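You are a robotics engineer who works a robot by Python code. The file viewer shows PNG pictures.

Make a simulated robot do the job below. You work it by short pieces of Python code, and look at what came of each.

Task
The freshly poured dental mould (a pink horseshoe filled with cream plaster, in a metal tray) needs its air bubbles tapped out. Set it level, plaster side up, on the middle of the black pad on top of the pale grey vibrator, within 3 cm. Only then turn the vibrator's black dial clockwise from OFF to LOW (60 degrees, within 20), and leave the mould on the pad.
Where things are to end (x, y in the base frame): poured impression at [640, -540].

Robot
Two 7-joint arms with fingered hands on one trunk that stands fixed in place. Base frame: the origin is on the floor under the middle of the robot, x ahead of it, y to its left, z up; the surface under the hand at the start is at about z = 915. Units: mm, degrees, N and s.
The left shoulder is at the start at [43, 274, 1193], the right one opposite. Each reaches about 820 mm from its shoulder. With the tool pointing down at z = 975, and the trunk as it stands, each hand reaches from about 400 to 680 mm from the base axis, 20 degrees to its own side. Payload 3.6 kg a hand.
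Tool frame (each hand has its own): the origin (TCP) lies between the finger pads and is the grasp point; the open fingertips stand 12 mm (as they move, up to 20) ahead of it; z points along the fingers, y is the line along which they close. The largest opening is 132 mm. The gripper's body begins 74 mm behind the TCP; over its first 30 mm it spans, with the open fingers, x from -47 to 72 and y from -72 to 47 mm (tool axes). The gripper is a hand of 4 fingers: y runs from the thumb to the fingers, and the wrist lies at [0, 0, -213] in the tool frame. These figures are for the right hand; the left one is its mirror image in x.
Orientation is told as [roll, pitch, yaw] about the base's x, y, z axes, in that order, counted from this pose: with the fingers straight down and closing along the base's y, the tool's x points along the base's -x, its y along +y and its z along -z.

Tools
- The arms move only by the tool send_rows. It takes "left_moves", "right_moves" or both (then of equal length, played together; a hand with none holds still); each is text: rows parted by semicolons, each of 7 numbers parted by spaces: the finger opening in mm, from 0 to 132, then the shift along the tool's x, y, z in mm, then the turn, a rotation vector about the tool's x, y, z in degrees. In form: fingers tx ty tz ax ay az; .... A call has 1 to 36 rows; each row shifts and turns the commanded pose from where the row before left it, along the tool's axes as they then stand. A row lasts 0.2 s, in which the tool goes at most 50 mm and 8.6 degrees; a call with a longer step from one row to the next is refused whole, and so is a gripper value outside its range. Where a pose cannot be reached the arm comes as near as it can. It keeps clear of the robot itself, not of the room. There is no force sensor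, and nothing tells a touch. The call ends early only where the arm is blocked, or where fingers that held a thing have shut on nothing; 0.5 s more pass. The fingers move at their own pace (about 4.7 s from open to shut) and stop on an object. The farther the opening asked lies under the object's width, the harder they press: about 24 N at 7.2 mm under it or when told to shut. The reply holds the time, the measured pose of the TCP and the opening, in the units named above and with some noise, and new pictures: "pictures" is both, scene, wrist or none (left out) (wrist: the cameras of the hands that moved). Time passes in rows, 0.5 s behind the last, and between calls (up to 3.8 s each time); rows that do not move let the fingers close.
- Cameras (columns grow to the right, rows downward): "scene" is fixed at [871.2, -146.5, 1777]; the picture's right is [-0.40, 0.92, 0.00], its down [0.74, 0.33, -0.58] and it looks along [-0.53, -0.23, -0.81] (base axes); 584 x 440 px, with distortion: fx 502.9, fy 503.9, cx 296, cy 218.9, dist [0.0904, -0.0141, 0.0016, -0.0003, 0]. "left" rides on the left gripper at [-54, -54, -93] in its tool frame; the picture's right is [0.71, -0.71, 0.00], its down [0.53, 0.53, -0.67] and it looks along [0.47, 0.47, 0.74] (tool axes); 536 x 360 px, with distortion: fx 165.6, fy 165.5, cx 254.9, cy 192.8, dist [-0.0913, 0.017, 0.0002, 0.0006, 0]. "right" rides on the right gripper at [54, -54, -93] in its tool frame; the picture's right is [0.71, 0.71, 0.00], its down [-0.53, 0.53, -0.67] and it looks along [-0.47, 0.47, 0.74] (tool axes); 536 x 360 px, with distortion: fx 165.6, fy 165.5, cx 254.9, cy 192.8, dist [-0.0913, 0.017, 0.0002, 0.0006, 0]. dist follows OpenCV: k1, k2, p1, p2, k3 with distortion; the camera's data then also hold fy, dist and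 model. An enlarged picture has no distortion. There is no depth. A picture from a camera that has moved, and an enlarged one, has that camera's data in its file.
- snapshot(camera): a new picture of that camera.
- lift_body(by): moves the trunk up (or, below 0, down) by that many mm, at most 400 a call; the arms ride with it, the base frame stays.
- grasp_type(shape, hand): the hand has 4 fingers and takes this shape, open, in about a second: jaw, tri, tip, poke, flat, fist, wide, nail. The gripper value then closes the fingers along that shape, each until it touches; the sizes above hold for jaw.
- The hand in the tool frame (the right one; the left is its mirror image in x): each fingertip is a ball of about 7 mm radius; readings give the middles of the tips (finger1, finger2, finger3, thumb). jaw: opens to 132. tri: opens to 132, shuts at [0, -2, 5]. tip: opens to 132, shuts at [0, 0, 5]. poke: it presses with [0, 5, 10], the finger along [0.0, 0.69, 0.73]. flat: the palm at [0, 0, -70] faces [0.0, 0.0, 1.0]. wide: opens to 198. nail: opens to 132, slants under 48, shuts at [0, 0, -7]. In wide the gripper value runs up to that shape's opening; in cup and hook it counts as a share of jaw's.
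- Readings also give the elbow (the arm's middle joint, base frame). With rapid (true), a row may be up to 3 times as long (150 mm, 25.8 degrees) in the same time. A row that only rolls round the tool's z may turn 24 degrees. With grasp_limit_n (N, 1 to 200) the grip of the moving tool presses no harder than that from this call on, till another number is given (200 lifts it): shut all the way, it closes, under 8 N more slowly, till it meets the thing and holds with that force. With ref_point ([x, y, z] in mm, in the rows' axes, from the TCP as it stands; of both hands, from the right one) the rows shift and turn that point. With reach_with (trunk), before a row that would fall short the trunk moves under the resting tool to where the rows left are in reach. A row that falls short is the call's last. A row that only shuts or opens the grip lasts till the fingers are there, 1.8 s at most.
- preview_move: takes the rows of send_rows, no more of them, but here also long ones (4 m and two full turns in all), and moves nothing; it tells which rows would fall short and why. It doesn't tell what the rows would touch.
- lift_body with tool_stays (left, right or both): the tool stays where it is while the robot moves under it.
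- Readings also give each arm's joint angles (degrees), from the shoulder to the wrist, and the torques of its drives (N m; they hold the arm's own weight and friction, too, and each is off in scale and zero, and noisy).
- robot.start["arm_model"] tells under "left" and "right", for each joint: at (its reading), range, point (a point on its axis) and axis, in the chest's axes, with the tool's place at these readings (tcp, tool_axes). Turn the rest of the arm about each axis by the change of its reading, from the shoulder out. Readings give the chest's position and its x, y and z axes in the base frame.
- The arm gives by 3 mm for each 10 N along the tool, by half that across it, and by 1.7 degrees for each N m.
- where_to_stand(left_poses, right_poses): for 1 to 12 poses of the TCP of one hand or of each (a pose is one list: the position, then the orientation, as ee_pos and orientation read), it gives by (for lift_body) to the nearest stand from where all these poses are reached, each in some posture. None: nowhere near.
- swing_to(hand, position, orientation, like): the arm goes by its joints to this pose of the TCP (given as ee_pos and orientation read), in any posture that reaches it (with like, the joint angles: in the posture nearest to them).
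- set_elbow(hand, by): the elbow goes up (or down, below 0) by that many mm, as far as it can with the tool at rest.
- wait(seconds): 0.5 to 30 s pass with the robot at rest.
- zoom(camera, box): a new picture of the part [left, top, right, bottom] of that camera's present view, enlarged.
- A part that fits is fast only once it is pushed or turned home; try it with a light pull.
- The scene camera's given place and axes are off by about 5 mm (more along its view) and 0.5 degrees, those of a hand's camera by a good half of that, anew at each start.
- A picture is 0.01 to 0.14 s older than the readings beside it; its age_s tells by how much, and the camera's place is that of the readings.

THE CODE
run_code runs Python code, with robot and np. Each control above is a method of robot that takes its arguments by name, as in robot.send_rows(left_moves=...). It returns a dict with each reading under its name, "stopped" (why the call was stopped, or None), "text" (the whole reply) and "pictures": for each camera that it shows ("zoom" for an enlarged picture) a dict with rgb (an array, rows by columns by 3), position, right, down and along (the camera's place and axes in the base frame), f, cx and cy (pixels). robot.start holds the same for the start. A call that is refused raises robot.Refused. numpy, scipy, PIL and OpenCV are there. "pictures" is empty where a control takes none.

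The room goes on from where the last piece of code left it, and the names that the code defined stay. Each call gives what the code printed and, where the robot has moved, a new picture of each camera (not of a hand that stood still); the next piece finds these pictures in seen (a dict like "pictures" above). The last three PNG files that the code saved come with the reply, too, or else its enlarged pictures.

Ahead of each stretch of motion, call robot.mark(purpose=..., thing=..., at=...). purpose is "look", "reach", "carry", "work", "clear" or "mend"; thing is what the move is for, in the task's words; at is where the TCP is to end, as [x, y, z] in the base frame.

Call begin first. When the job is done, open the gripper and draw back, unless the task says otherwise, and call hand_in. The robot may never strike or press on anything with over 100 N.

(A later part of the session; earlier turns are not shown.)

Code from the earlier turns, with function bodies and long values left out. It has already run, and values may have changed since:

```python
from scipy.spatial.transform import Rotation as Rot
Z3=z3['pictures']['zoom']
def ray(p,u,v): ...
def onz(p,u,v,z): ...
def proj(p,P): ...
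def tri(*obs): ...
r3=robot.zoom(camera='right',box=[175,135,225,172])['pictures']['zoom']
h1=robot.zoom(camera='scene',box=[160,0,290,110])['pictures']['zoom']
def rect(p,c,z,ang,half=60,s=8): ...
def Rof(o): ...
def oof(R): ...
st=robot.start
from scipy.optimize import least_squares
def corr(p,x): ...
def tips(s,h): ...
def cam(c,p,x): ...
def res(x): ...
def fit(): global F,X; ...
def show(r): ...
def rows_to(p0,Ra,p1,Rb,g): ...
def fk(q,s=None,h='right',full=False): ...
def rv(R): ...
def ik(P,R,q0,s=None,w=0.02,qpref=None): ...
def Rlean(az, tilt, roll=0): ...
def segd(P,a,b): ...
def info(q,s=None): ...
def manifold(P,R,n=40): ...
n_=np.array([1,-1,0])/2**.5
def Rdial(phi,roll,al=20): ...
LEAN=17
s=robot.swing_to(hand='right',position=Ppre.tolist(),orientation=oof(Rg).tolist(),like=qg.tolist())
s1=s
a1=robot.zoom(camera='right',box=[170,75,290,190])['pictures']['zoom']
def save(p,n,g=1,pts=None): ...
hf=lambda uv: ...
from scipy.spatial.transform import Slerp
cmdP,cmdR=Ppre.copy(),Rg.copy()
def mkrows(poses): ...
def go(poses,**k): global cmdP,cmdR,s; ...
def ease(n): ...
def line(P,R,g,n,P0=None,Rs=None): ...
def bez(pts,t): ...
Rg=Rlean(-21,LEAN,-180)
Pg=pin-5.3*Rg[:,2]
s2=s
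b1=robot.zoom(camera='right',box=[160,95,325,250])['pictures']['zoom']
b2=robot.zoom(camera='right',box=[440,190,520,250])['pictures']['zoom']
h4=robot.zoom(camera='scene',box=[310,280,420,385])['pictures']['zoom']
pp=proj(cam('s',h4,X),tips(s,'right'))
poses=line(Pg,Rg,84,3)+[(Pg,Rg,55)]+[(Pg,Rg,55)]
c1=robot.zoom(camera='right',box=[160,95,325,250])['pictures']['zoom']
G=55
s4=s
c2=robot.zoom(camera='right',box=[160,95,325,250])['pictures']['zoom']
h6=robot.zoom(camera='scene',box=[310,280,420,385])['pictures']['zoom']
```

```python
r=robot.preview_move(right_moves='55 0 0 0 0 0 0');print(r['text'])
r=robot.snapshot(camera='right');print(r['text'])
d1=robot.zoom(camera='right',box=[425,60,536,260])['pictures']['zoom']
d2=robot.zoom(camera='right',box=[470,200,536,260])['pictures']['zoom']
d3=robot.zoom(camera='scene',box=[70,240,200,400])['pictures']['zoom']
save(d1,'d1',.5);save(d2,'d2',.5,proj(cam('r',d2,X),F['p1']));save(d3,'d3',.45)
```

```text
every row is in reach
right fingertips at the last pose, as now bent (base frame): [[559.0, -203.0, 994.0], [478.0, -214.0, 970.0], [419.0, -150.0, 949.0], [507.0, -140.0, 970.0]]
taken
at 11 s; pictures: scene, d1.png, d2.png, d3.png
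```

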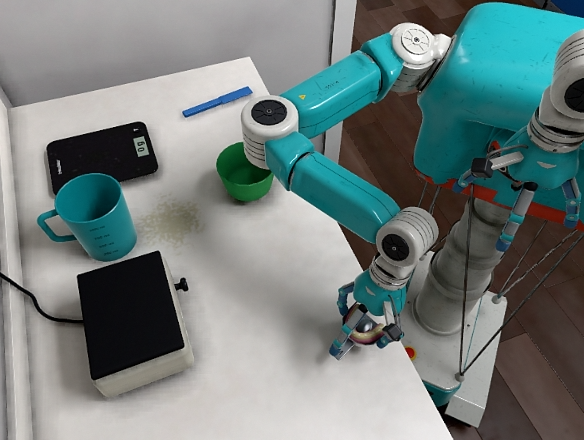

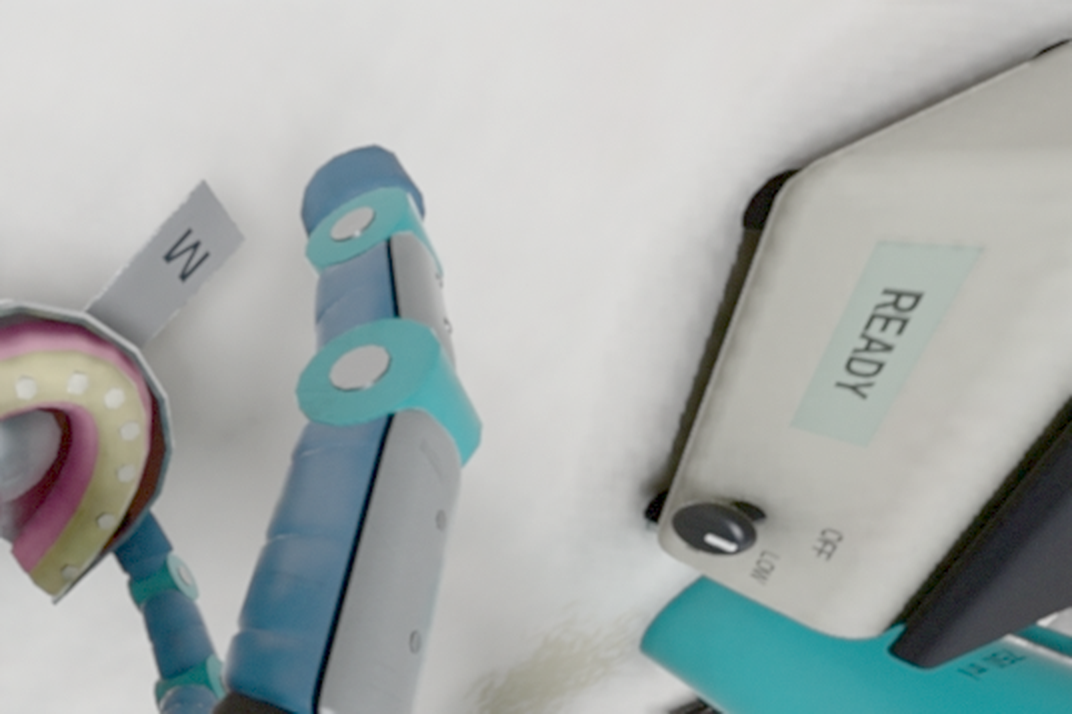

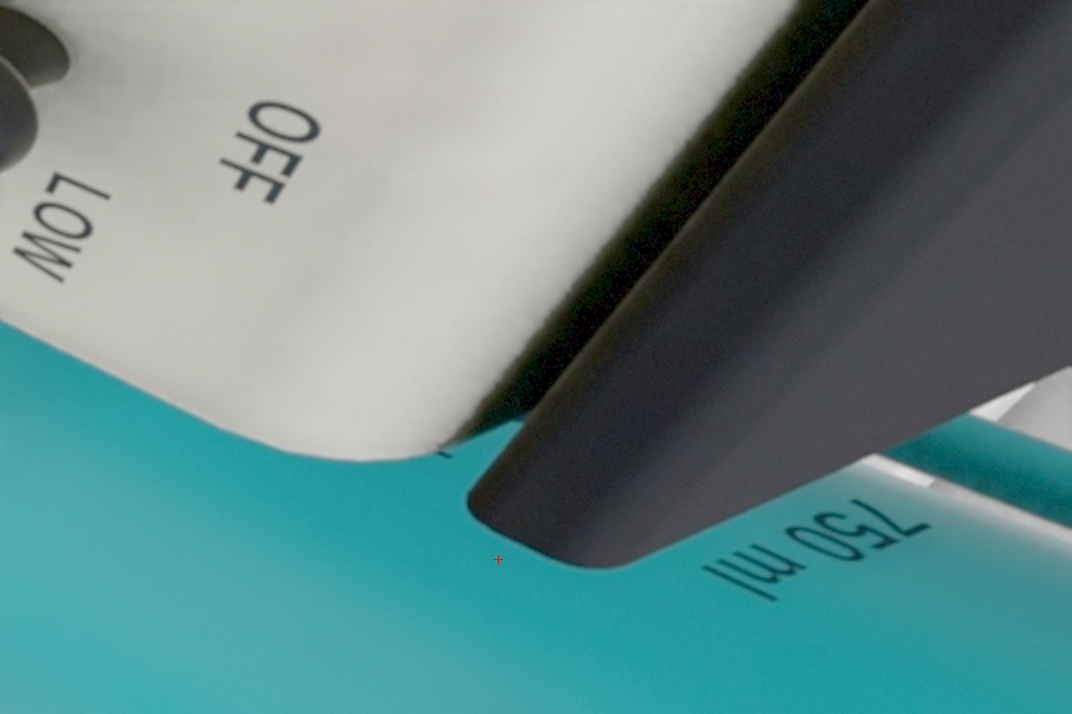

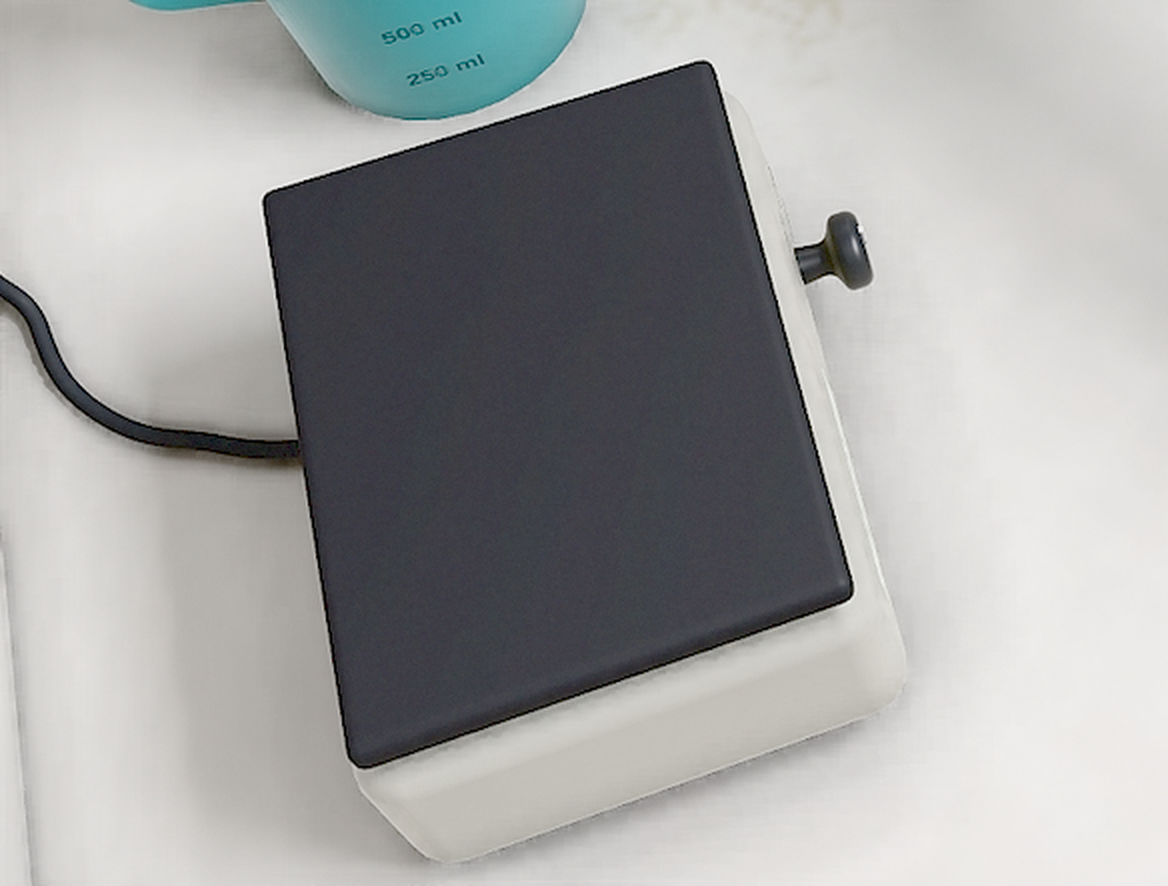

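```python
def plane(p,a,b):
    o,d=ray(p,*a);_,e=ray(p,*b);n=np.cross(d,e);return o,n/np.linalg.norm(n)
def onplane(p,uv,pl):
    o,d=ray(p,*uv);return o+d*np.dot(pl[0]-o,pl[1])/np.dot(d,pl[1])
sc=cam('s',d3,X);hc=cam('r',d2,X)
pl=plane(hc,hf((640,558)),hf((1070,367)))
print('far top',[onplane(sc,hf(uv),pl) for uv in ((275,191),(700,61))])
pl=plane(hc,hf((490,466)),hf((865,0)))
fl=[onplane(sc,hf(uv),pl) for uv in ((717,75),(853,588))];print('front low',fl,[p[0]-p[1] for p in fl])
for z in (1012,1015):
    bk=[onz(sc,*hf(uv),z) for uv in ((263,205),(347,750))];print('back',bk,[p[0]-p[1] for p in bk])
nl=[onz(sc,*hf(uv),fl[0][2]) for uv in ((370,767),(843,603))];print('near low',nl,[p[0]+p[1] for p in nl])
# stem base
print('stem',tri((cam('s',Z3,X),255,240),(cam('r',r3,X),243,176)))
print('OFF',tri((cam('r',r3,X),221,218),(cam('r',d2,X),*hf((270,152)))))
```

```text
far top [array([ 616.3, -648.2, 1014.2]), array([ 523.4, -555.6, 1014.1])]
front low [array([ 521.1, -553.4, 1003.8]), array([ 650.9, -425. , 1002.2])] [np.float64(1074.426082564433), np.float64(1075.9389271132463)]
back [array([ 621.1, -650. , 1012. ]), array([ 749. , -522.7, 1012. ])] [np.float64(1271.052004446336), np.float64(1271.7012614493183)]
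back [array([ 622.1, -648. , 1015. ]), array([ 749.4, -521.2, 1015. ])] [np.float64(1270.0224342618787), np.float64(1270.6691365892061)]
near low [array([ 749. , -518.2, 1003.8]), array([ 656.3, -424.7, 1003.8])] [np.float64(230.86003093209854), np.float64(231.6021613175427)]
stem (array([ 550.6, -515.1,  954.6]), [np.float64(0.04226852819167799), np.float64(0.042268528191461756)])
OFF (array([ 550.9, -514.7,  979.2]), [np.float64(0.2842226767127196), np.float64(0.28422267671261536)])
at 11 s; pictures: none, as the robot has not moved
```

```python
Rp=Rlean(-45,LEAN,-180)
Ph=np.array([627,-527.5,1058])
sl=Slerp([0,1],Rot.from_matrix([cmdR,Rp]))
poses=[(bez([cmdP,[492,-215,1070],[590,-460,1095],Ph],t),sl(t).as_matrix(),G) for t in ease(18)]
q=np.array(s['right_joint angles'])
for P,R,g in poses:
    q,e=ik(P,R,q,s);print(P,q.round(),round(e,2),info(q))
r=robot.preview_move(right_moves=mkrows(poses+[(np.array([633,-533.5,1030]),Rp,G)]));print(r['text'])
if 'every row is in reach' in r['text']: go(poses);print(tips(s,'right'))
```

```text
[ 490.9 -177.9  977.1] [  80.   49.  -69.  107. -107.   92.    5.] 0.0 elbow [ 323. -424. 1179.] wrist [ 432. -155. 1181.] dleft 99
[ 491.3 -181.5  984.1] [  81.   50.  -69.  107. -106.   92.    5.] 0.0 elbow [ 322. -426. 1183.] wrist [ 433. -158. 1188.] dleft 99
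[ 492.7 -188.6  994.6] [  81.   51.  -68.  107. -105.   93.    4.] 0.0 elbow [ 320. -430. 1189.] wrist [ 435. -165. 1198.] dleft 100
[ 495.6 -200.4 1007.4] [  82.   52.  -67.  106. -104.   94.    4.] 0.0 elbow [ 315. -437. 1196.] wrist [ 438. -175. 1211.] dleft 107
[ 500.8 -217.9 1021.1] [  82.   55.  -66.  106. -102.   95.    2.] 0.0 elbow [ 309. -446. 1204.] wrist [ 444. -191. 1225.] dleft 121
[ 508.5 -241.5 1034.7] [  83.   58.  -65.  104. -101.   95.   -0.] 0.0 elbow [ 300. -458. 1211.] wrist [ 453. -213. 1238.] dleft 140
[ 518.8 -270.8 1047.2] [  83.   61.  -64.  101. -100.   95.   -4.] 0.0 elbow [ 291. -470. 1217.] wrist [ 464. -241. 1251.] dleft 161
[ 531.4 -304.6 1057.8] [ 83.  64. -64.  98. -99.  95.  -8.] 0.0 elbow [ 281. -481. 1222.] wrist [ 478. -273. 1262.] dleft 191
[ 545.5 -341.2 1065.9] [ 83.  66. -64.  93. -99.  94. -13.] 0.0 elbow [ 272. -490. 1225.] wrist [ 493. -307. 1270.] dleft 226
[ 560.3 -378.3 1071.3] [ 83.  67. -64.  87. -99.  94. -19.] 0.0 elbow [ 267. -495. 1227.] wrist [ 509. -343. 1275.] dleft 264
[ 575.  -413.9 1074. ] [  83.   68.  -64.   80. -100.   93.  -24.] 0.0 elbow [ 266. -496. 1227.] wrist [ 525. -377. 1278.] dleft 300
[ 588.7 -445.9 1074.1] [  83.   67.  -64.   72. -100.   92.  -29.] 0.0 elbow [ 268. -494. 1226.] wrist [ 540. -407. 1278.] dleft 333
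[ 600.6 -472.9 1072.3] [  83.   66.  -65.   65. -101.   91.  -34.] 0.0 elbow [ 273. -489. 1225.] wrist [ 553. -433. 1276.] dleft 355
[ 610.4 -494.2 1069. ] [  83.   64.  -65.   58. -101.   89.  -37.] 0.0 elbow [ 280. -482. 1223.] wrist [ 564. -453. 1273.] dleft 361
[ 617.8 -509.7 1065.2] [  84.   62.  -66.   51. -102.   88.  -40.] 0.0 elbow [ 286. -474. 1221.] wrist [ 572. -467. 1269.] dleft 361
[ 623.  -519.9 1061.6] [  84.   60.  -66.   47. -102.   88.  -42.] 0.0 elbow [ 292. -468. 1220.] wrist [ 578. -477. 1265.] dleft 357
[ 626.  -525.7 1059. ] [  84.   59.  -66.   44. -102.   87.  -44.] 0.0 elbow [ 296. -463. 1219.] wrist [ 581. -482. 1263.] dleft 354
[ 627.  -527.5 1058. ] [  84.   59.  -66.   43. -103.   87.  -44.] 0.0 elbow [ 297. -461. 1218.] wrist [ 582. -484. 1262.] dleft 352
every row is in reach
right fingertips at the last pose, as now bent (base frame): [[685.0, -586.0, 1049.0], [606.0, -562.0, 1025.0], [579.0, -479.0, 1004.0], [662.0, -507.0, 1025.0]]
stopped None cmd [ 627.  -527.5 1058. ] [ -0.  17. 135.]
clock: 14.4
right_ee_pos: [626.1, -528.1, 1056.7]
right_orientation: [0.3, 16.9, 135.1]
right_grip_width: 65.9
right_shape: tip
right_fingertips: [[76.2, -0.6, 3.2], [0.1, 39.1, 4.4], [-81.2, -0.3, 1.9], [0.1, -39.7, 5.2]]
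right_joint angles: [84.0, 59.0, -65.5, 42.8, -103.2, 87.5, -44.2]
right_joint torques: [15.35, 4.67, 3.98, 0.82, -0.24, -0.24, 0.1]
right_elbow: [295.4, -461.4, 1216.4]
right joints allow a turn about the tool's z of: [220.0, -120.0]
trunk travel left (down, up): [-441.0, 235.0]
chest position: [6.7, -0.5, 1164.1]
chest axes: [[0.9997, 0.0, -0.0246], [0.0, 1.0, 0.0002], [0.0246, -0.0002, 0.9997]]
[[ 678.8 -579.8 1075.8]
 [ 599.4 -556.7 1052.7]
 [ 571.7 -473.4 1031.3]
 [ 655.3 -501.2 1051.6]]
at 14 s; pictures: scene, right
```

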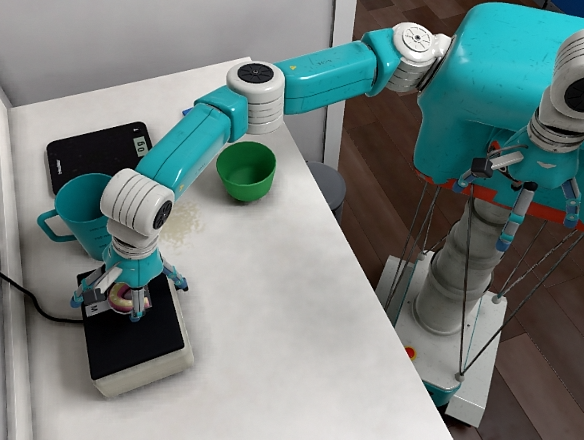

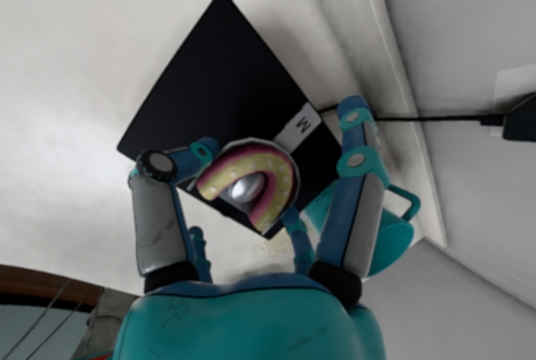

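```python
Pp=np.array([630.5,-530.5,1029.3])
go(line(Pp,Rp,G,6));print(tips(s,'right'))
c3=robot.zoom(camera='right',box=[160,95,325,250])['pictures']['zoom']
h7=robot.zoom(camera='scene',box=[65,250,200,350])['pictures']['zoom']
save(c3,'c3',.7);save(h7,'h7',.6)
```

```text
stopped None cmd [ 630.5 -530.5 1029.3] [ -0.  17. 135.]
clock: 16.1
right_ee_pos: [629.0, -530.0, 1029.4]
right_orientation: [0.3, 16.9, 134.9]
right_grip_width: 65.9
right_shape: tip
right_fingertips: [[76.2, -0.6, 3.2], [0.1, 39.1, 4.4], [-81.2, -0.3, 1.9], [0.1, -39.7, 5.2]]
right_joint angles: [81.5, 58.0, -65.8, 41.9, -103.3, 84.5, -44.2]
right_joint torques: [15.55, 4.61, 4.12, 0.26, -0.15, -0.3, 0.01]
right_elbow: [297.8, -462.0, 1205.8]
right joints allow a turn about the tool's z of: [220.0, -120.0]
trunk travel left (down, up): [-441.0, 235.0]
chest position: [6.7, -0.4, 1164.1]
chest axes: [[0.9997, 0.0001, -0.0246], [0.0, 1.0, 0.0001], [0.0246, -0.0001, 0.9997]]
[[ 681.5 -581.9 1048.5]
 [ 602.2 -558.5 1025.4]
 [ 574.8 -475.2 1004. ]
 [ 658.3 -503.2 1024.3]]
at 16 s; pictures: scene, right, c3.png, h7.png
```

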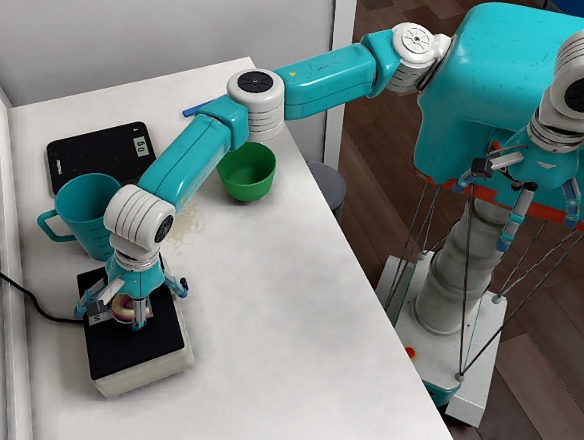

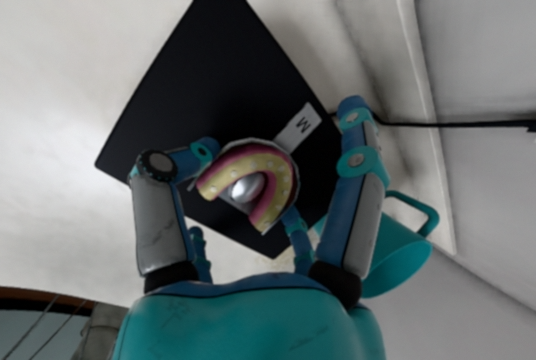

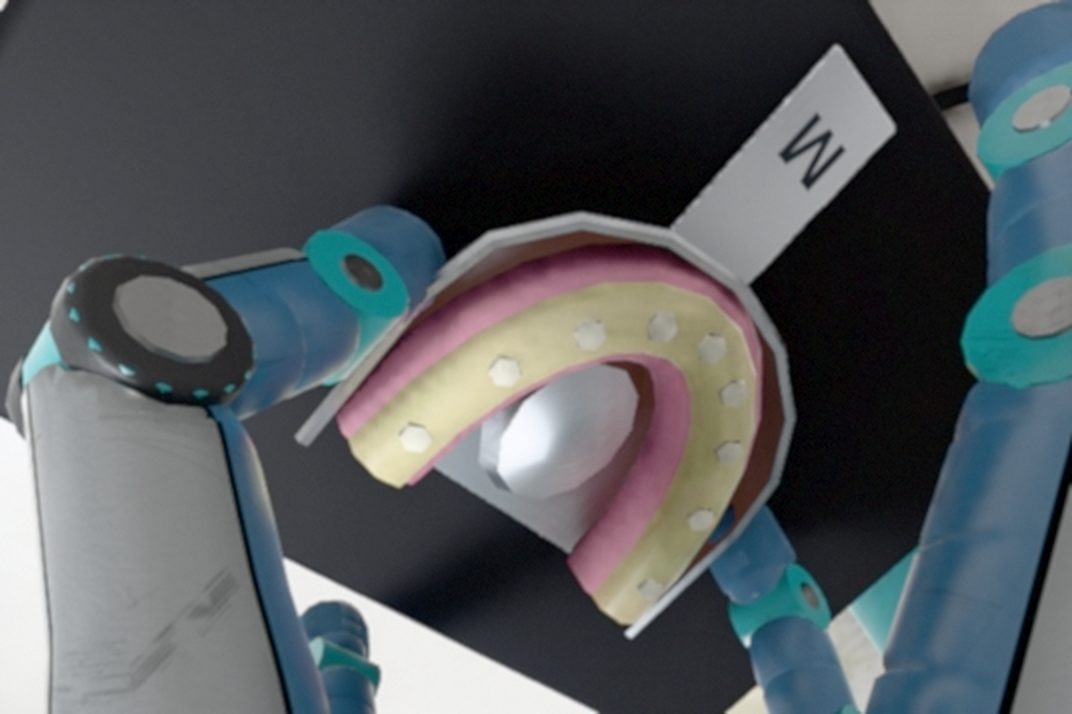

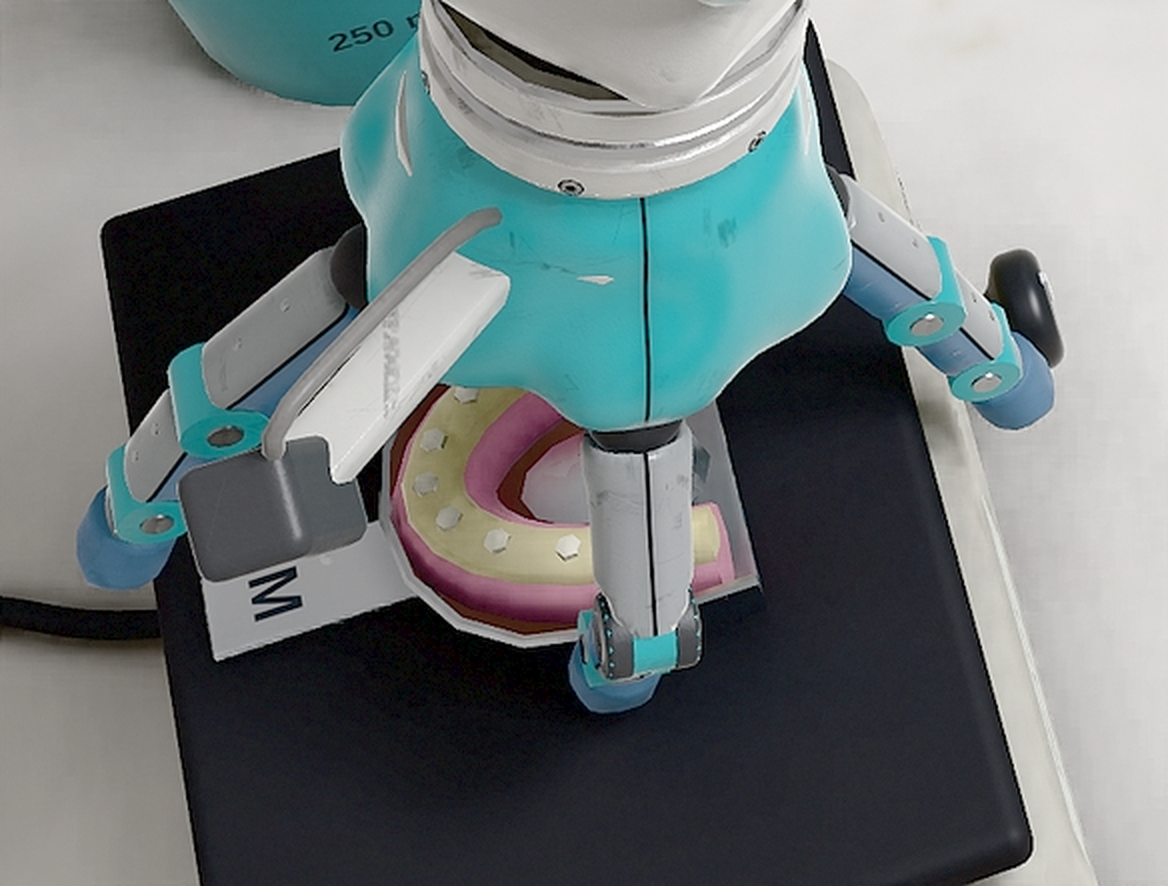

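```python
def tool_pt(p,ss,uv,axis,val):
    o,d=ray(cam('r',p,X),*uv);R=Rof(ss['right_orientation']);P=np.array(ss['right_ee_pos'])
    o=R.T@(o-P);d=R.T@d;return o+d*(val-o[axis])/d[axis]
for w in (7,8.5):
    print('132',tool_pt(a1,s1,hf((103,542)),0,w),tool_pt(a1,s1,hf((123,294)),0,w))
    print('92',tool_pt(b1,s2,hf((113,309)),0,w),tool_pt(b1,s2,hf((284,213)),0,w))
    print('66',tool_pt(c2,s4,hf((172,315)),0,w),tool_pt(c2,s4,hf((363,270)),0,w))
    print('f1 76',tool_pt(d1,s4,hf((360,367)),1,-w),tool_pt(d1,s4,hf((352,222)),1,-w))
# scene view of finger 1 and 3 (plane y=-7)
def tool_pt_s(p,ss,uv,axis,val):
    o,d=ray(cam('s',p,X),*uv);R=Rof(ss['right_orientation']);P=np.array(ss['right_ee_pos'])
    o=R.T@(o-P);d=R.T@d;return o+d*(val-o[axis])/d[axis]
print([tool_pt_s(h1,st,hf(uv),0,v) for uv,v in (((665,212),0),((780,440),-8),((843,580),-8))])
```

```text
132 [  7.  -59.7 -37.4] [  7.  -69.9 -11.6]
92 [  7.  -60.2 -37.7] [  7.  -54.4  -9. ]
66 [  7.  -57.3 -36.6] [  7.  -44.8 -11.3]
f1 76 [ 61.9  -7.  -40.9] [ 72.9  -7.  -15.1]
132 [  8.5 -59.5 -39. ] [  8.5 -69.5 -14. ]
92 [  8.5 -60.  -39.3] [  8.5 -54.4 -11.4]
66 [  8.5 -57.3 -38.3] [  8.5 -45.1 -13.7]
f1 76 [ 61.7  -8.5 -42.5] [ 72.4  -8.5 -17.6]
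[array([  0. ,  35.8, -73.2]), array([ -8. ,  59.1, -40.2]), array([ -8. ,  69.6, -14.2])]
at 16 s; pictures: none, as the robot has not moved
```

```python
K=F['k'].copy();AL=25
def Pdial(R,back=0): return K-1.5*n_-(5+back)*R[:,2]
def ik3(P,R,j3,seed):
    def f(q):
        p,r=fk(q,s);return np.r_[p-P,4*rv(r.T@R),q[2]-j3]
    o=least_squares(f,np.array(seed,float));return o.x,np.linalg.norm(o.fun)
for phi in (-30,0,32):
    R=Rdial(phi,-180,AL);q=[71,68,-95,105,-163,97,3]
    for j3 in (-145,-120,-100,-80,-60,-40):
        q_,e=ik3(Pdial(R),R,j3,q);print(phi,q_.round(),round(e,1),info(q_))
Pu=Pp+[-12,12,62]
qu,e=ik(Pu,Rp,s['right_joint angles'],s);print(qu,e)
for roll in (-90,0):
    R=Rdial(-30,roll,AL)
    qd,e=ik(Pdial(R,80),R,[65,68,-80,105,10,-97,-85+roll+90],s);print('roll',roll,qd,e)
    for t in np.linspace(0,1,11):
        q=qu+(qd-qu)*t;P,R_=fk(q);print(P,round((P[0]-P[1]-1066)/1.414),R_[:,2],info(q))
```

```text
-30 [ 106.   52. -145.  103. -136.   78.   29.] 0.0 elbow [ 308. -418. 1282.] wrist [ 430. -330. 1035.] dleft 269
-30 [  91.   64. -120.  104. -147.   89.   15.] 0.0 elbow [ 280. -480. 1231.] wrist [ 430. -330. 1035.] dleft 292
-30 [  77.   68. -100.  104. -155.   95.    5.] 0.0 elbow [ 260. -507. 1188.] wrist [ 430. -330. 1035.] dleft 297
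-30 [  63.   68.  -80.  104. -163.   99.   -5.] 0.0 elbow [ 241. -521. 1143.] wrist [ 430. -330. 1035.] dleft 297
-30 [  49.   64.  -60.  104. -172.  102.  -17.] 0.0 elbow [ 223. -523. 1092.] wrist [ 430. -330. 1035.] dleft 297
-30 [  36.   55.  -40.  103. -185.  102.  -31.] 0.0 elbow [ 203. -509. 1031.] wrist [ 430. -330. 1035.] dleft 297
0 [ 107.   62. -145.  111. -152.   71.   57.] 0.0 elbow [ 276. -462. 1290.] wrist [ 398. -363. 1047.] dleft 298
0 [  91.   73. -120.  111. -157.   78.   41.] 0.0 elbow [ 244. -513. 1241.] wrist [ 398. -363. 1047.] dleft 308
0 [  76.   76. -100.  112. -161.   82.   32.] 0.0 elbow [ 224. -535. 1202.] wrist [ 398. -363. 1047.] dleft 308
0 [  61.   76.  -80.  112. -164.   85.   23.] 0.0 elbow [ 207. -547. 1163.] wrist [ 398. -363. 1047.] dleft 308
0 [  46.   73.  -60.  111. -169.   87.   13.] 0.0 elbow [ 190. -551. 1119.] wrist [ 398. -363. 1047.] dleft 308
0 [  33.   65.  -40.  111. -176.   89.    0.] 0.0 elbow [ 172. -544. 1062.] wrist [ 398. -363. 1047.] dleft 308
32 [ 104.   71. -145.  115. -174.   69.   91.] 0.0 elbow [ 247. -498. 1278.] wrist [ 363. -397. 1033.] dleft 335
32 [  86.   80. -120.  115. -176.   70.   75.] 0.0 elbow [ 211. -539. 1234.] wrist [ 363. -397. 1033.] dleft 341
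32 [  71.   83. -100.  116. -177.   71.   66.] 0.0 elbow [ 190. -556. 1202.] wrist [ 363. -397. 1033.] dleft 341
32 [  55.   83.  -80.  116. -177.   71.   57.] 0.0 elbow [ 172. -566. 1170.] wrist [ 363. -397. 1033.] dleft 341
32 [  40.   80.  -60.  115. -178.   71.   48.] 0.0 elbow [ 154. -570. 1133.] wrist [ 363. -397. 1033.] dleft 341
32 [  26.   73.  -40.  115. -180.   72.   37.] 0.0 elbow [ 135. -567. 1084.] wrist [ 363. -397. 1033.] dleft 341
[  86.7   60.9  -65.2   46.3 -102.9   91.   -42.4] 0.001814024150928677
roll -90 [  67.    65.2  -80.7  116.8   21.7 -114.   -91.6] 0.002975416462316679
[ 618.  -518.6 1091.5] 50 [ 0.2 -0.2 -1. ] elbow [ 291. -466. 1233.] wrist [ 574. -475. 1295.] dleft 356
[ 676.6 -438.6 1086. ] 35 [ 0.5  0.  -0.9] elbow [ 289. -470. 1225.] wrist [ 574. -448. 1272.] dleft 352
[ 710.2 -356.3 1101.3] 0 [ 0.7  0.3 -0.7] elbow [ 287. -474. 1216.] wrist [ 570. -422. 1248.] dleft 345
[ 723.6 -292.  1131. ] -36 [ 0.8  0.5 -0.4] elbow [ 285. -479. 1207.] wrist [ 562. -397. 1222.] dleft 333
[ 726.  -258.3 1162.4] -58 [ 0.8  0.5 -0.2] elbow [ 282. -483. 1199.] wrist [ 550. -373. 1195.] dleft 317
[ 724.  -257.7 1180.4] -60 [0.9 0.4 0.1] elbow [ 279. -487. 1191.] wrist [ 533. -350. 1169.] dleft 299
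[ 717.2 -283.4 1173. ] -46 [1.  0.2 0.1] elbow [ 275. -492. 1183.] wrist [ 512. -329. 1143.] dleft 280
[ 698.1 -323.9 1136.8] -31 [ 1.  -0.1  0.1] elbow [ 271. -496. 1175.] wrist [ 486. -310. 1119.] dleft 260
[ 656.5 -367.4 1080.8] -30 [ 0.9 -0.3 -0.1] elbow [ 267. -500. 1167.] wrist [ 458. -294. 1097.] dleft 243
[ 587.2 -405.7 1023.3] -52 [ 0.8 -0.6 -0.3] elbow [ 262. -504. 1160.] wrist [ 426. -279. 1079.] dleft 231
[ 495.6 -435.   986. ] -96 [ 0.5 -0.8 -0.4] elbow [ 257. -508. 1152.] wrist [ 391. -267. 1064.] dleft 224
roll 0 [  67.    65.2  -80.7  116.8   21.7 -114.    -1.6] 0.0029751241178570488
[ 618.  -518.6 1091.5] 50 [ 0.2 -0.2 -1. ] elbow [ 291. -466. 1233.] wrist [ 574. -475. 1295.] dleft 356
[ 676.6 -438.6 1086. ] 35 [ 0.5  0.  -0.9] elbow [ 289. -470. 1225.] wrist [ 574. -448. 1272.] dleft 352
[ 710.2 -356.3 1101.3] 0 [ 0.7  0.3 -0.7] elbow [ 287. -474. 1216.] wrist [ 570. -422. 1248.] dleft 345
[ 723.6 -292.  1131. ] -36 [ 0.8  0.5 -0.4] elbow [ 285. -479. 1207.] wrist [ 562. -397. 1222.] dleft 333
[ 726.  -258.3 1162.4] -58 [ 0.8  0.5 -0.2] elbow [ 282. -483. 1199.] wrist [ 550. -373. 1195.] dleft 317
[ 724.  -257.7 1180.4] -60 [0.9 0.4 0.1] elbow [ 279. -487. 1191.] wrist [ 533. -350. 1169.] dleft 299
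[ 717.2 -283.4 1173. ] -46 [1.  0.2 0.1] elbow [ 275. -492. 1183.] wrist [ 512. -329. 1143.] dleft 280
[ 698.1 -323.9 1136.8] -31 [ 1.  -0.1  0.1] elbow [ 271. -496. 1175.] wrist [ 486. -310. 1119.] dleft 260
[ 656.5 -367.4 1080.8] -30 [ 0.9 -0.3 -0.1] elbow [ 267. -500. 1167.] wrist [ 458. -294. 1097.] dleft 243
[ 587.2 -405.7 1023.3] -52 [ 0.8 -0.6 -0.3] elbow [ 262. -504. 1160.] wrist [ 426. -279. 1079.] dleft 231
[ 495.6 -435.   986. ] -96 [ 0.5 -0.8 -0.4] elbow [ 257. -508. 1152.] wrist [ 391. -267. 1064.] dleft 224
at 16 s; pictures: none, as the robot has not moved
```

```python
Pu=Pp+[-12,12,62]
robot.mark(purpose='clear',thing='dental mould on the pad',at=Pu.tolist())
Pr=Pp-[0,0,0.8]
poses=[(Pr,Rp,G),(Pr,Rp,92)]+[(bez([Pr,Pr+[0,0,35],Pu],t),Rp,125) for t in ease(6)]
go(poses);s5=s
c4=robot.zoom(camera='right',box=[100,0,370,250])['pictures']['zoom']
save(c4,'c4',.7)
```

```text
stopped None cmd [ 618.5 -518.5 1091.3] [ -0.  17. 135.]
clock: 19.0
right_ee_pos: [619.4, -519.0, 1090.8]
right_orientation: [0.3, 16.9, 135.0]
right_grip_width: 124.7
right_shape: tip
right_fingertips: [[96.3, 0.7, -9.3], [-0.2, 68.6, 5.0], [-95.7, 0.1, -8.9], [0.1, -69.4, 5.4]]
right_joint angles: [87.2, 60.5, -65.5, 45.4, -103.0, 91.3, -42.8]
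right_joint torques: [13.88, 4.45, 3.98, 0.56, -0.05, -0.13, 0.1]
right_elbow: [292.6, -462.7, 1235.8]
right joints allow a turn about the tool's z of: [220.0, -130.0]
trunk travel left (down, up): [-441.0, 235.0]
chest position: [6.6, -0.3, 1164.1]
chest axes: [[0.9997, 0.0, -0.0245], [0.0, 1.0, 0.0], [0.0245, 0.0, 0.9997]]
at 19 s; pictures: scene, right, c4.png
```

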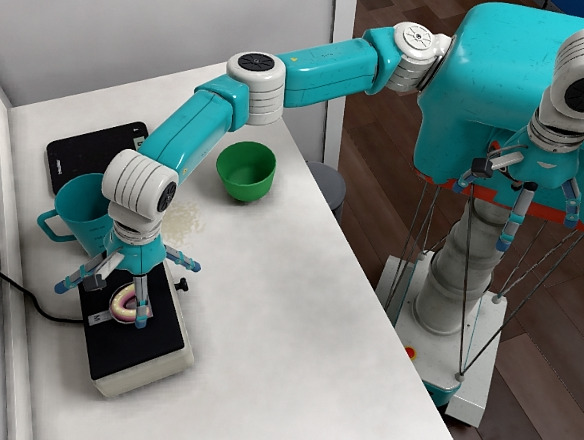

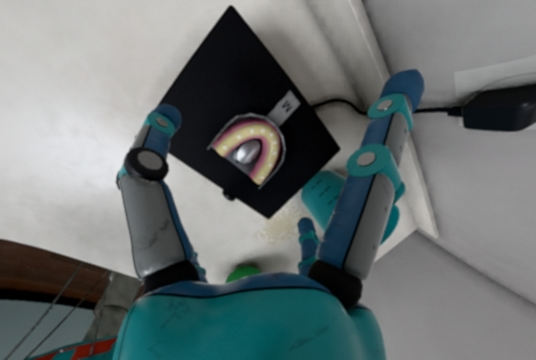

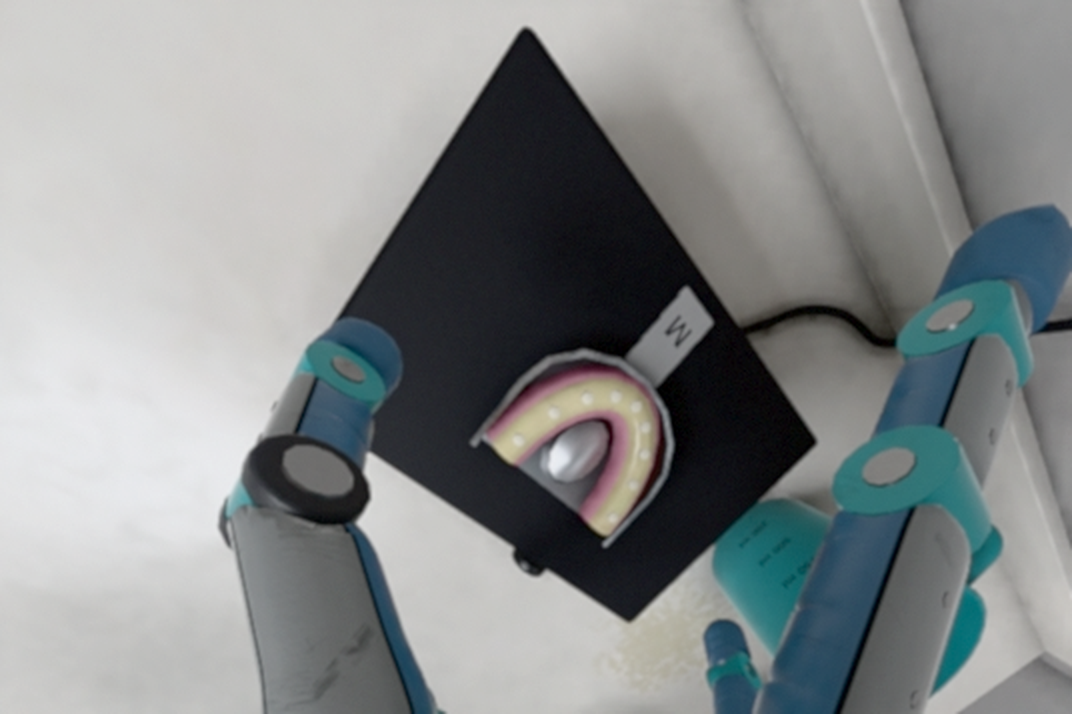

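```python
hc=cam('r',c4,X)
ra,rb,fr=[onz(hc,*hf(uv),1032) for uv in ((472,443),(606,545),(650,385))]
print(ra,rb,fr,'centre',((ra+rb)/2+fr)/2,'width',np.linalg.norm(ra-rb))
print('pad corners',[onz(hc,*hf(uv),1012) for uv in ((527,26),(818,441),(629,623))])
def turn(roll,g,phis): return [(Pdial(Rdial(f,roll,AL)),Rdial(f,roll,AL),g) for f in phis]
R=Rdial(-30,-180,AL)
sl=Slerp([0,1],Rot.from_matrix([cmdR,R]))
poses=[(bez([cmdP,[520,-430,1100],Pdial(R,120),Pdial(R,40)],t),sl(min(1,t*1.1)).as_matrix(),40) for t in ease(16)]
print(robot.preview_move(right_moves=mkrows(poses+turn(-180,40,(-30,-20,-10,0,10,20,32))))['text'])
```

```text
[ 636.9 -486.  1032. ] [ 586.6 -536.9 1032. ] [ 653.5 -554.9 1032. ] centre [ 632.7 -533.2 1032. ] width 71.55684857089585
pad corners [array([ 750.5, -519.9, 1012. ]), array([ 619.6, -651.6, 1012. ]), array([ 522.2, -554.7, 1012. ])]
right hand would fall short: row 23 (row 23: joint 3, 5 at its end (1 is at the shoulder); short by 2.0 mm and 12.0 degrees; another posture of the arm reaches the last pose; with reach_with the robot looks for a place from which the rows are in reach)
right fingertips at the last pose, as now bent (base frame): [[523.0, -557.0, 1034.0], [496.0, -544.0, 918.0], [530.0, -435.0, 886.0], [579.0, -461.0, 991.0]]
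at 19 s; pictures: scene
```

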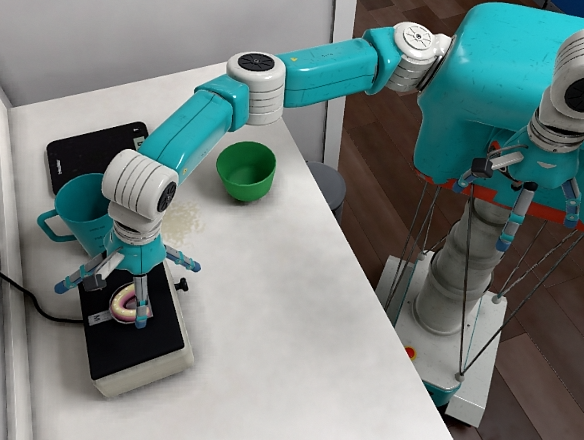

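```python
def finger_pts(g):
    r=g/2+7;b=np.array([35,-72.]);t=np.array([r,5.]);d=np.linalg.norm(t-b)
    a=np.arctan2(*(t-b))+np.arccos(min(1,(42**2+d*d-44.8**2)/(2*42*d)))
    k=b+42*np.array([np.sin(a),np.cos(a)])
    out=[]
    for e in ((1,0),(0,1),(-1,0),(0,-1)):
        for p,rad in ((t,7),(t+(k-t)*.38,8),(k,9.5),((k+b)/2,9)):
            out.append([e[0]*p[0],e[1]*p[0],p[1],rad])
    for sx in (-1,1):
        for sy in (-1,1): out.append([sx*32,sy*32,-82,12])
    out.append([56,-56,-100,20])
    return np.array(out)
t_=np.array([1,1,0])/2**.5
def boxd(P,lo,hi):
    Q=np.c_[P@n_,P@t_,P[:,2]];return np.linalg.norm(np.maximum(0,np.maximum(np.array(lo)-Q,Q-np.array(hi))),axis=1)
def clear(P,R,g):
    f=finger_pts(g);W=P+f[:,:3]@R.T;k=2**.5
    return np.array([(W[:,2]-913.5-f[:,3]).min(),(boxd(W,[1065.7/k,-40/k,900],[1280/k,240/k,1014])-f[:,3]).min(),(boxd(W,[1122/k,48/k,1000],[1262/k,152/k,1040])-f[:,3]).min()])
PH0,PH1,PS=-42,8,5.5
def Rturn(u): return Rdial(PH0+(PH1-PH0)*u,-180+PS*(2*u-1),AL)
R=Rturn(0)
sl=Slerp([0,1],Rot.from_matrix([cmdR,R]))
N=18
appr=[(bez([cmdP,[520,-440,1100],Pdial(R,100)+[0,0,15],Pdial(R,35)],t),sl(min(1,t*1.05)).as_matrix(),44) for t in ease(N)]
q=np.array(s['right_joint angles'])
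for i,(P,R_,g) in enumerate(appr):
    q,e=ik(P,R_,q,s);print(P,clear(P,R_,max(44,132-5*i)),q.round(),round(e,1))
print(clear(Pdial(R),R,37))
tn=[(Pdial(Rturn(u)),Rturn(u),20) for u in np.linspace(0,1.1,12)]
for P,R_,g in tn:
    q,e=ik(P,R_,q,s);print(P,clear(P,R_,25),q.round(),round(e,1),info(q))
print(robot.preview_move(right_moves=mkrows(appr+tn))['text'])
```

```text
[ 615.9 -516.4 1091.5] [144.4  48.1  51.5] [  86.   62.  -65.   49. -103.   91.  -41.] 0.0
[ 608.6 -510.6 1091.8] [144.1  50.6  48.5] [  86.   64.  -66.   55. -104.   92.  -38.] 0.0
[ 597.8 -501.9 1091.6] [142.7  55.1  46.5] [  85.   66.  -66.   63. -105.   93.  -34.] 0.0
[ 584.5 -491.3 1089.9] [139.6  57.6  49.2] [  84.   69.  -67.   71. -106.   94.  -30.] 0.0
[ 570.1 -479.9 1086. ] [134.3  52.3  57.1] [  84.   71.  -68.   80. -109.   95.  -26.] 0.0
[ 555.8 -468.5 1079.6] [126.5  50.9  58.2] [  83.   72.  -69.   87. -112.   97.  -22.] 0.0
[ 542.4 -458.2 1070.5] [116.4  53.8  59. ] [  83.   72.  -71.   94. -115.   99.  -18.] 0.0
[ 530.9 -449.7 1059. ] [104.5  59.8  63.1] [  82.   72.  -73.  100. -120.  101.  -15.] 0.0
[ 521.6 -443.6 1045.8] [91.3 58.4 68.9] [  81.   71.  -76.  105. -124.  103.  -13.] 0.0
[ 515.  -440.2 1031.7] [77.7 52.9 74.8] [  80.   70.  -79.  108. -129.  105.  -11.] 0.0
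[ 511.1 -439.7 1017.6] [64.7 48.9 80. ] [  79.   68.  -82.  110. -135.  107.  -10.] 0.0
[ 509.6 -441.8 1004.4] [53.  46.  83.3] [  78.   67.  -86.  110. -140.  108.  -10.] 0.0
[ 510.1 -446.   992.8] [42.4 43.7 83.4] [  78.   65.  -89.  110. -144.  109.  -10.] 0.0
[ 512.  -451.6  983.3] [33.2 41.3 81.1] [  77.   64.  -92.  109. -148.  109.  -11.] 0.0
[ 514.7 -457.7  976.1] [24.9 37.7 77.6] [  76.   63.  -94.  108. -152.  109.  -11.] 0.0
[ 517.4 -463.2  971.1] [18.8 33.7 74. ] [  76.   63.  -96.  107. -154.  108.  -11.] 0.0
[ 519.4 -467.1  968.2] [16.6 30.6 71.6] [  76.   63.  -96.  106. -154.  107.  -12.] 0.0
[ 520.1 -468.5  967.3] [16.4 30.1 71.5] [  75.   63.  -96.  106. -154.  107.  -12.] 0.0
[ 7.2  0.5 48.9]
[ 535.6 -498.   956.3] [ 9.8  3.  53. ] [  74.   64.  -97.  101. -156.  101.  -13.] 0.0 elbow [ 269. -498. 1172.] wrist [ 441. -319. 1023.] dleft 298
[ 535.5 -498.1  956.4] [13.1  3.  52.3] [  73.   66.  -95.  102. -156.   99.   -8.] 0.0 elbow [ 262. -504. 1172.] wrist [ 437. -323. 1028.] dleft 298
[ 535.4 -498.2  956.5] [11.1  3.  51.6] [  72.   67.  -93.  104. -157.   97.   -4.] 0.0 elbow [ 256. -510. 1172.] wrist [ 432. -328. 1033.] dleft 297
[ 535.2 -498.3  956.6] [ 9.3  3.  51.1] [  71.   69.  -92.  105. -158.   96.    1.] 0.0 elbow [ 249. -516. 1172.] wrist [ 427. -333. 1037.] dleft 297
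[ 535.1 -498.4  956.7] [ 7.9  3.  50.7] [  70.   70.  -90.  107. -159.   94.    6.] 0.0 elbow [ 242. -522. 1172.] wrist [ 422. -338. 1040.] dleft 298
[ 535.  -498.5  956.7] [ 6.8  3.  50.4] [  69.   72.  -89.  108. -159.   92.   11.] 0.0 elbow [ 235. -528. 1172.] wrist [ 417. -344. 1043.] dleft 299
[ 534.9 -498.6  956.8] [ 6.1  3.  50.4] [  67.   73.  -87.  109. -161.   90.   16.] 0.0 elbow [ 228. -533. 1172.] wrist [ 411. -349. 1045.] dleft 301
[ 534.7 -498.8  956.8] [ 5.7  3.  50.5] [  66.   75.  -86.  110. -162.   87.   21.] 0.0 elbow [ 221. -538. 1172.] wrist [ 406. -355. 1046.] dleft 304
[ 534.6 -498.9  956.8] [ 5.7  3.  50.7] [  65.   76.  -85.  111. -163.   85.   26.] 0.0 elbow [ 214. -543. 1172.] wrist [ 400. -360. 1047.] dleft 307
[ 534.5 -499.   956.8] [ 6.   3.  51.1] [  70.   77.  -92.  112. -163.   82.   36.] 0.0 elbow [ 214. -542. 1189.] wrist [ 394. -366. 1047.] dleft 311
[ 534.4 -499.2  956.8] [ 6.7  3.  51.7] [  80.   78. -106.  113. -163.   78.   48.] 0.0 elbow [ 220. -536. 1214.] wrist [ 389. -372. 1046.] dleft 315
[ 534.2 -499.3  956.8] [ 7.8  3.  52.4] [  94.   75. -126.  113. -163.   73.   64.] 0.1 elbow [ 235. -518. 1250.] wrist [ 383. -377. 1044.] dleft 320
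every row is in reach
right fingertips at the last pose, as now bent (base frame): [[535.0, -544.0, 1043.0], [489.0, -546.0, 933.0], [521.0, -445.0, 879.0], [586.0, -459.0, 977.0]]
at 19 s; pictures: scene
```

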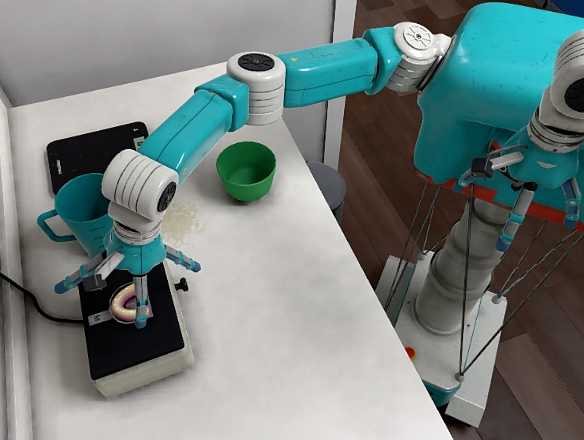

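```python
robot.mark(purpose='reach',thing="vibrator's black dial",at=Pdial(Rturn(0)).tolist())
r=robot.grasp_type(shape='jaw',hand='right');print(r['right_ee_pos'],r['right_fingertips'])
go(appr);s6=s;print(tips(s,'right'))
```

```text
[618.9, -518.7, 1090.8] [[68.0, -0.2, 7.1], [0.0, 73.3, 6.0], [-73.9, 0.4, 5.3], [0.5, -73.0, 5.6]]
stopped None cmd [ 520.1 -468.5  967.3] [  66.7   37.3 -166.9]
clock: 24.0
right_ee_pos: [518.8, -469.7, 967.6]
right_orientation: [66.6, 37.3, -167.2]
right_grip_width: 44.3
right_shape: jaw
right_fingertips: [[27.5, -0.4, 5.3], [-0.5, 27.8, 4.4], [-28.7, 0.3, 4.9], [0.2, -29.3, 4.6]]
right_joint angles: [90.0, 60.6, -115.5, 106.1, -144.0, 100.6, -1.0]
right_joint torques: [12.72, 2.72, 4.6, -0.85, -0.33, 0.52, 0.05]
right_elbow: [290.5, -465.1, 1221.1]
right joints allow a turn about the tool's z of: [190.0, -180.0]
trunk travel left (down, up): [-441.0, 235.0]
chest position: [6.6, -0.4, 1163.9]
chest axes: [[0.9997, 0.0, -0.0245], [0.0, 1.0, 0.0001], [0.0245, -0.0001, 0.9997]]
[[ 542.6 -469.1  982.3]
 [ 507.7 -487.7  986.2]
 [ 498.5 -479.   948.9]
 [ 534.3 -458.6  944.9]]
at 24 s; pictures: scene, right
```

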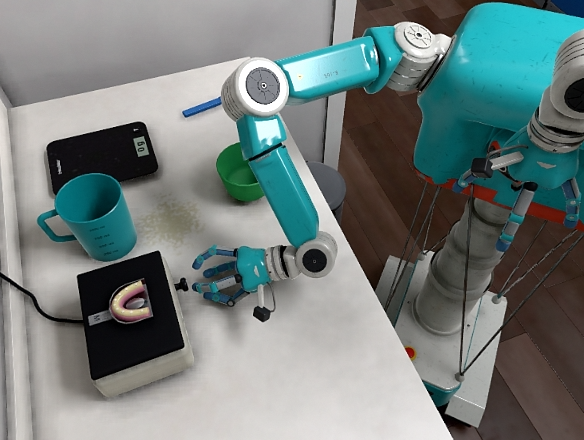

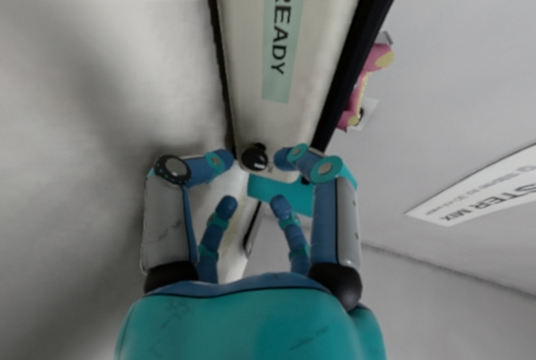

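```python
e1=robot.zoom(camera='right',box=[200,130,310,225])['pictures']['zoom']
h8=robot.zoom(camera='scene',box=[160,245,250,315])['pictures']['zoom']
pts=np.array([K,F['km'],*tips(s,'right')])
pp=proj(cam('r',e1,X),pts);print(pp*2);save(e1,'e1',.6,pp)
pp=proj(cam('s',h8,X),pts);print(pp*2);save(h8,'h8',.6,pp)
```

```text
[[521.5 232.9]
 [559.4 279.1]
 [722.3 267. ]
 [689.3 573.7]
 [341.6 574.2]
 [286.9 261.3]]
[[321.8 499. ]
 [352.4 464.5]
 [485.2 514.3]
 [492.4 255.3]
 [612.5 356.4]
 [616.9 617.9]]
at 24 s; pictures: e1.png, h8.png
```

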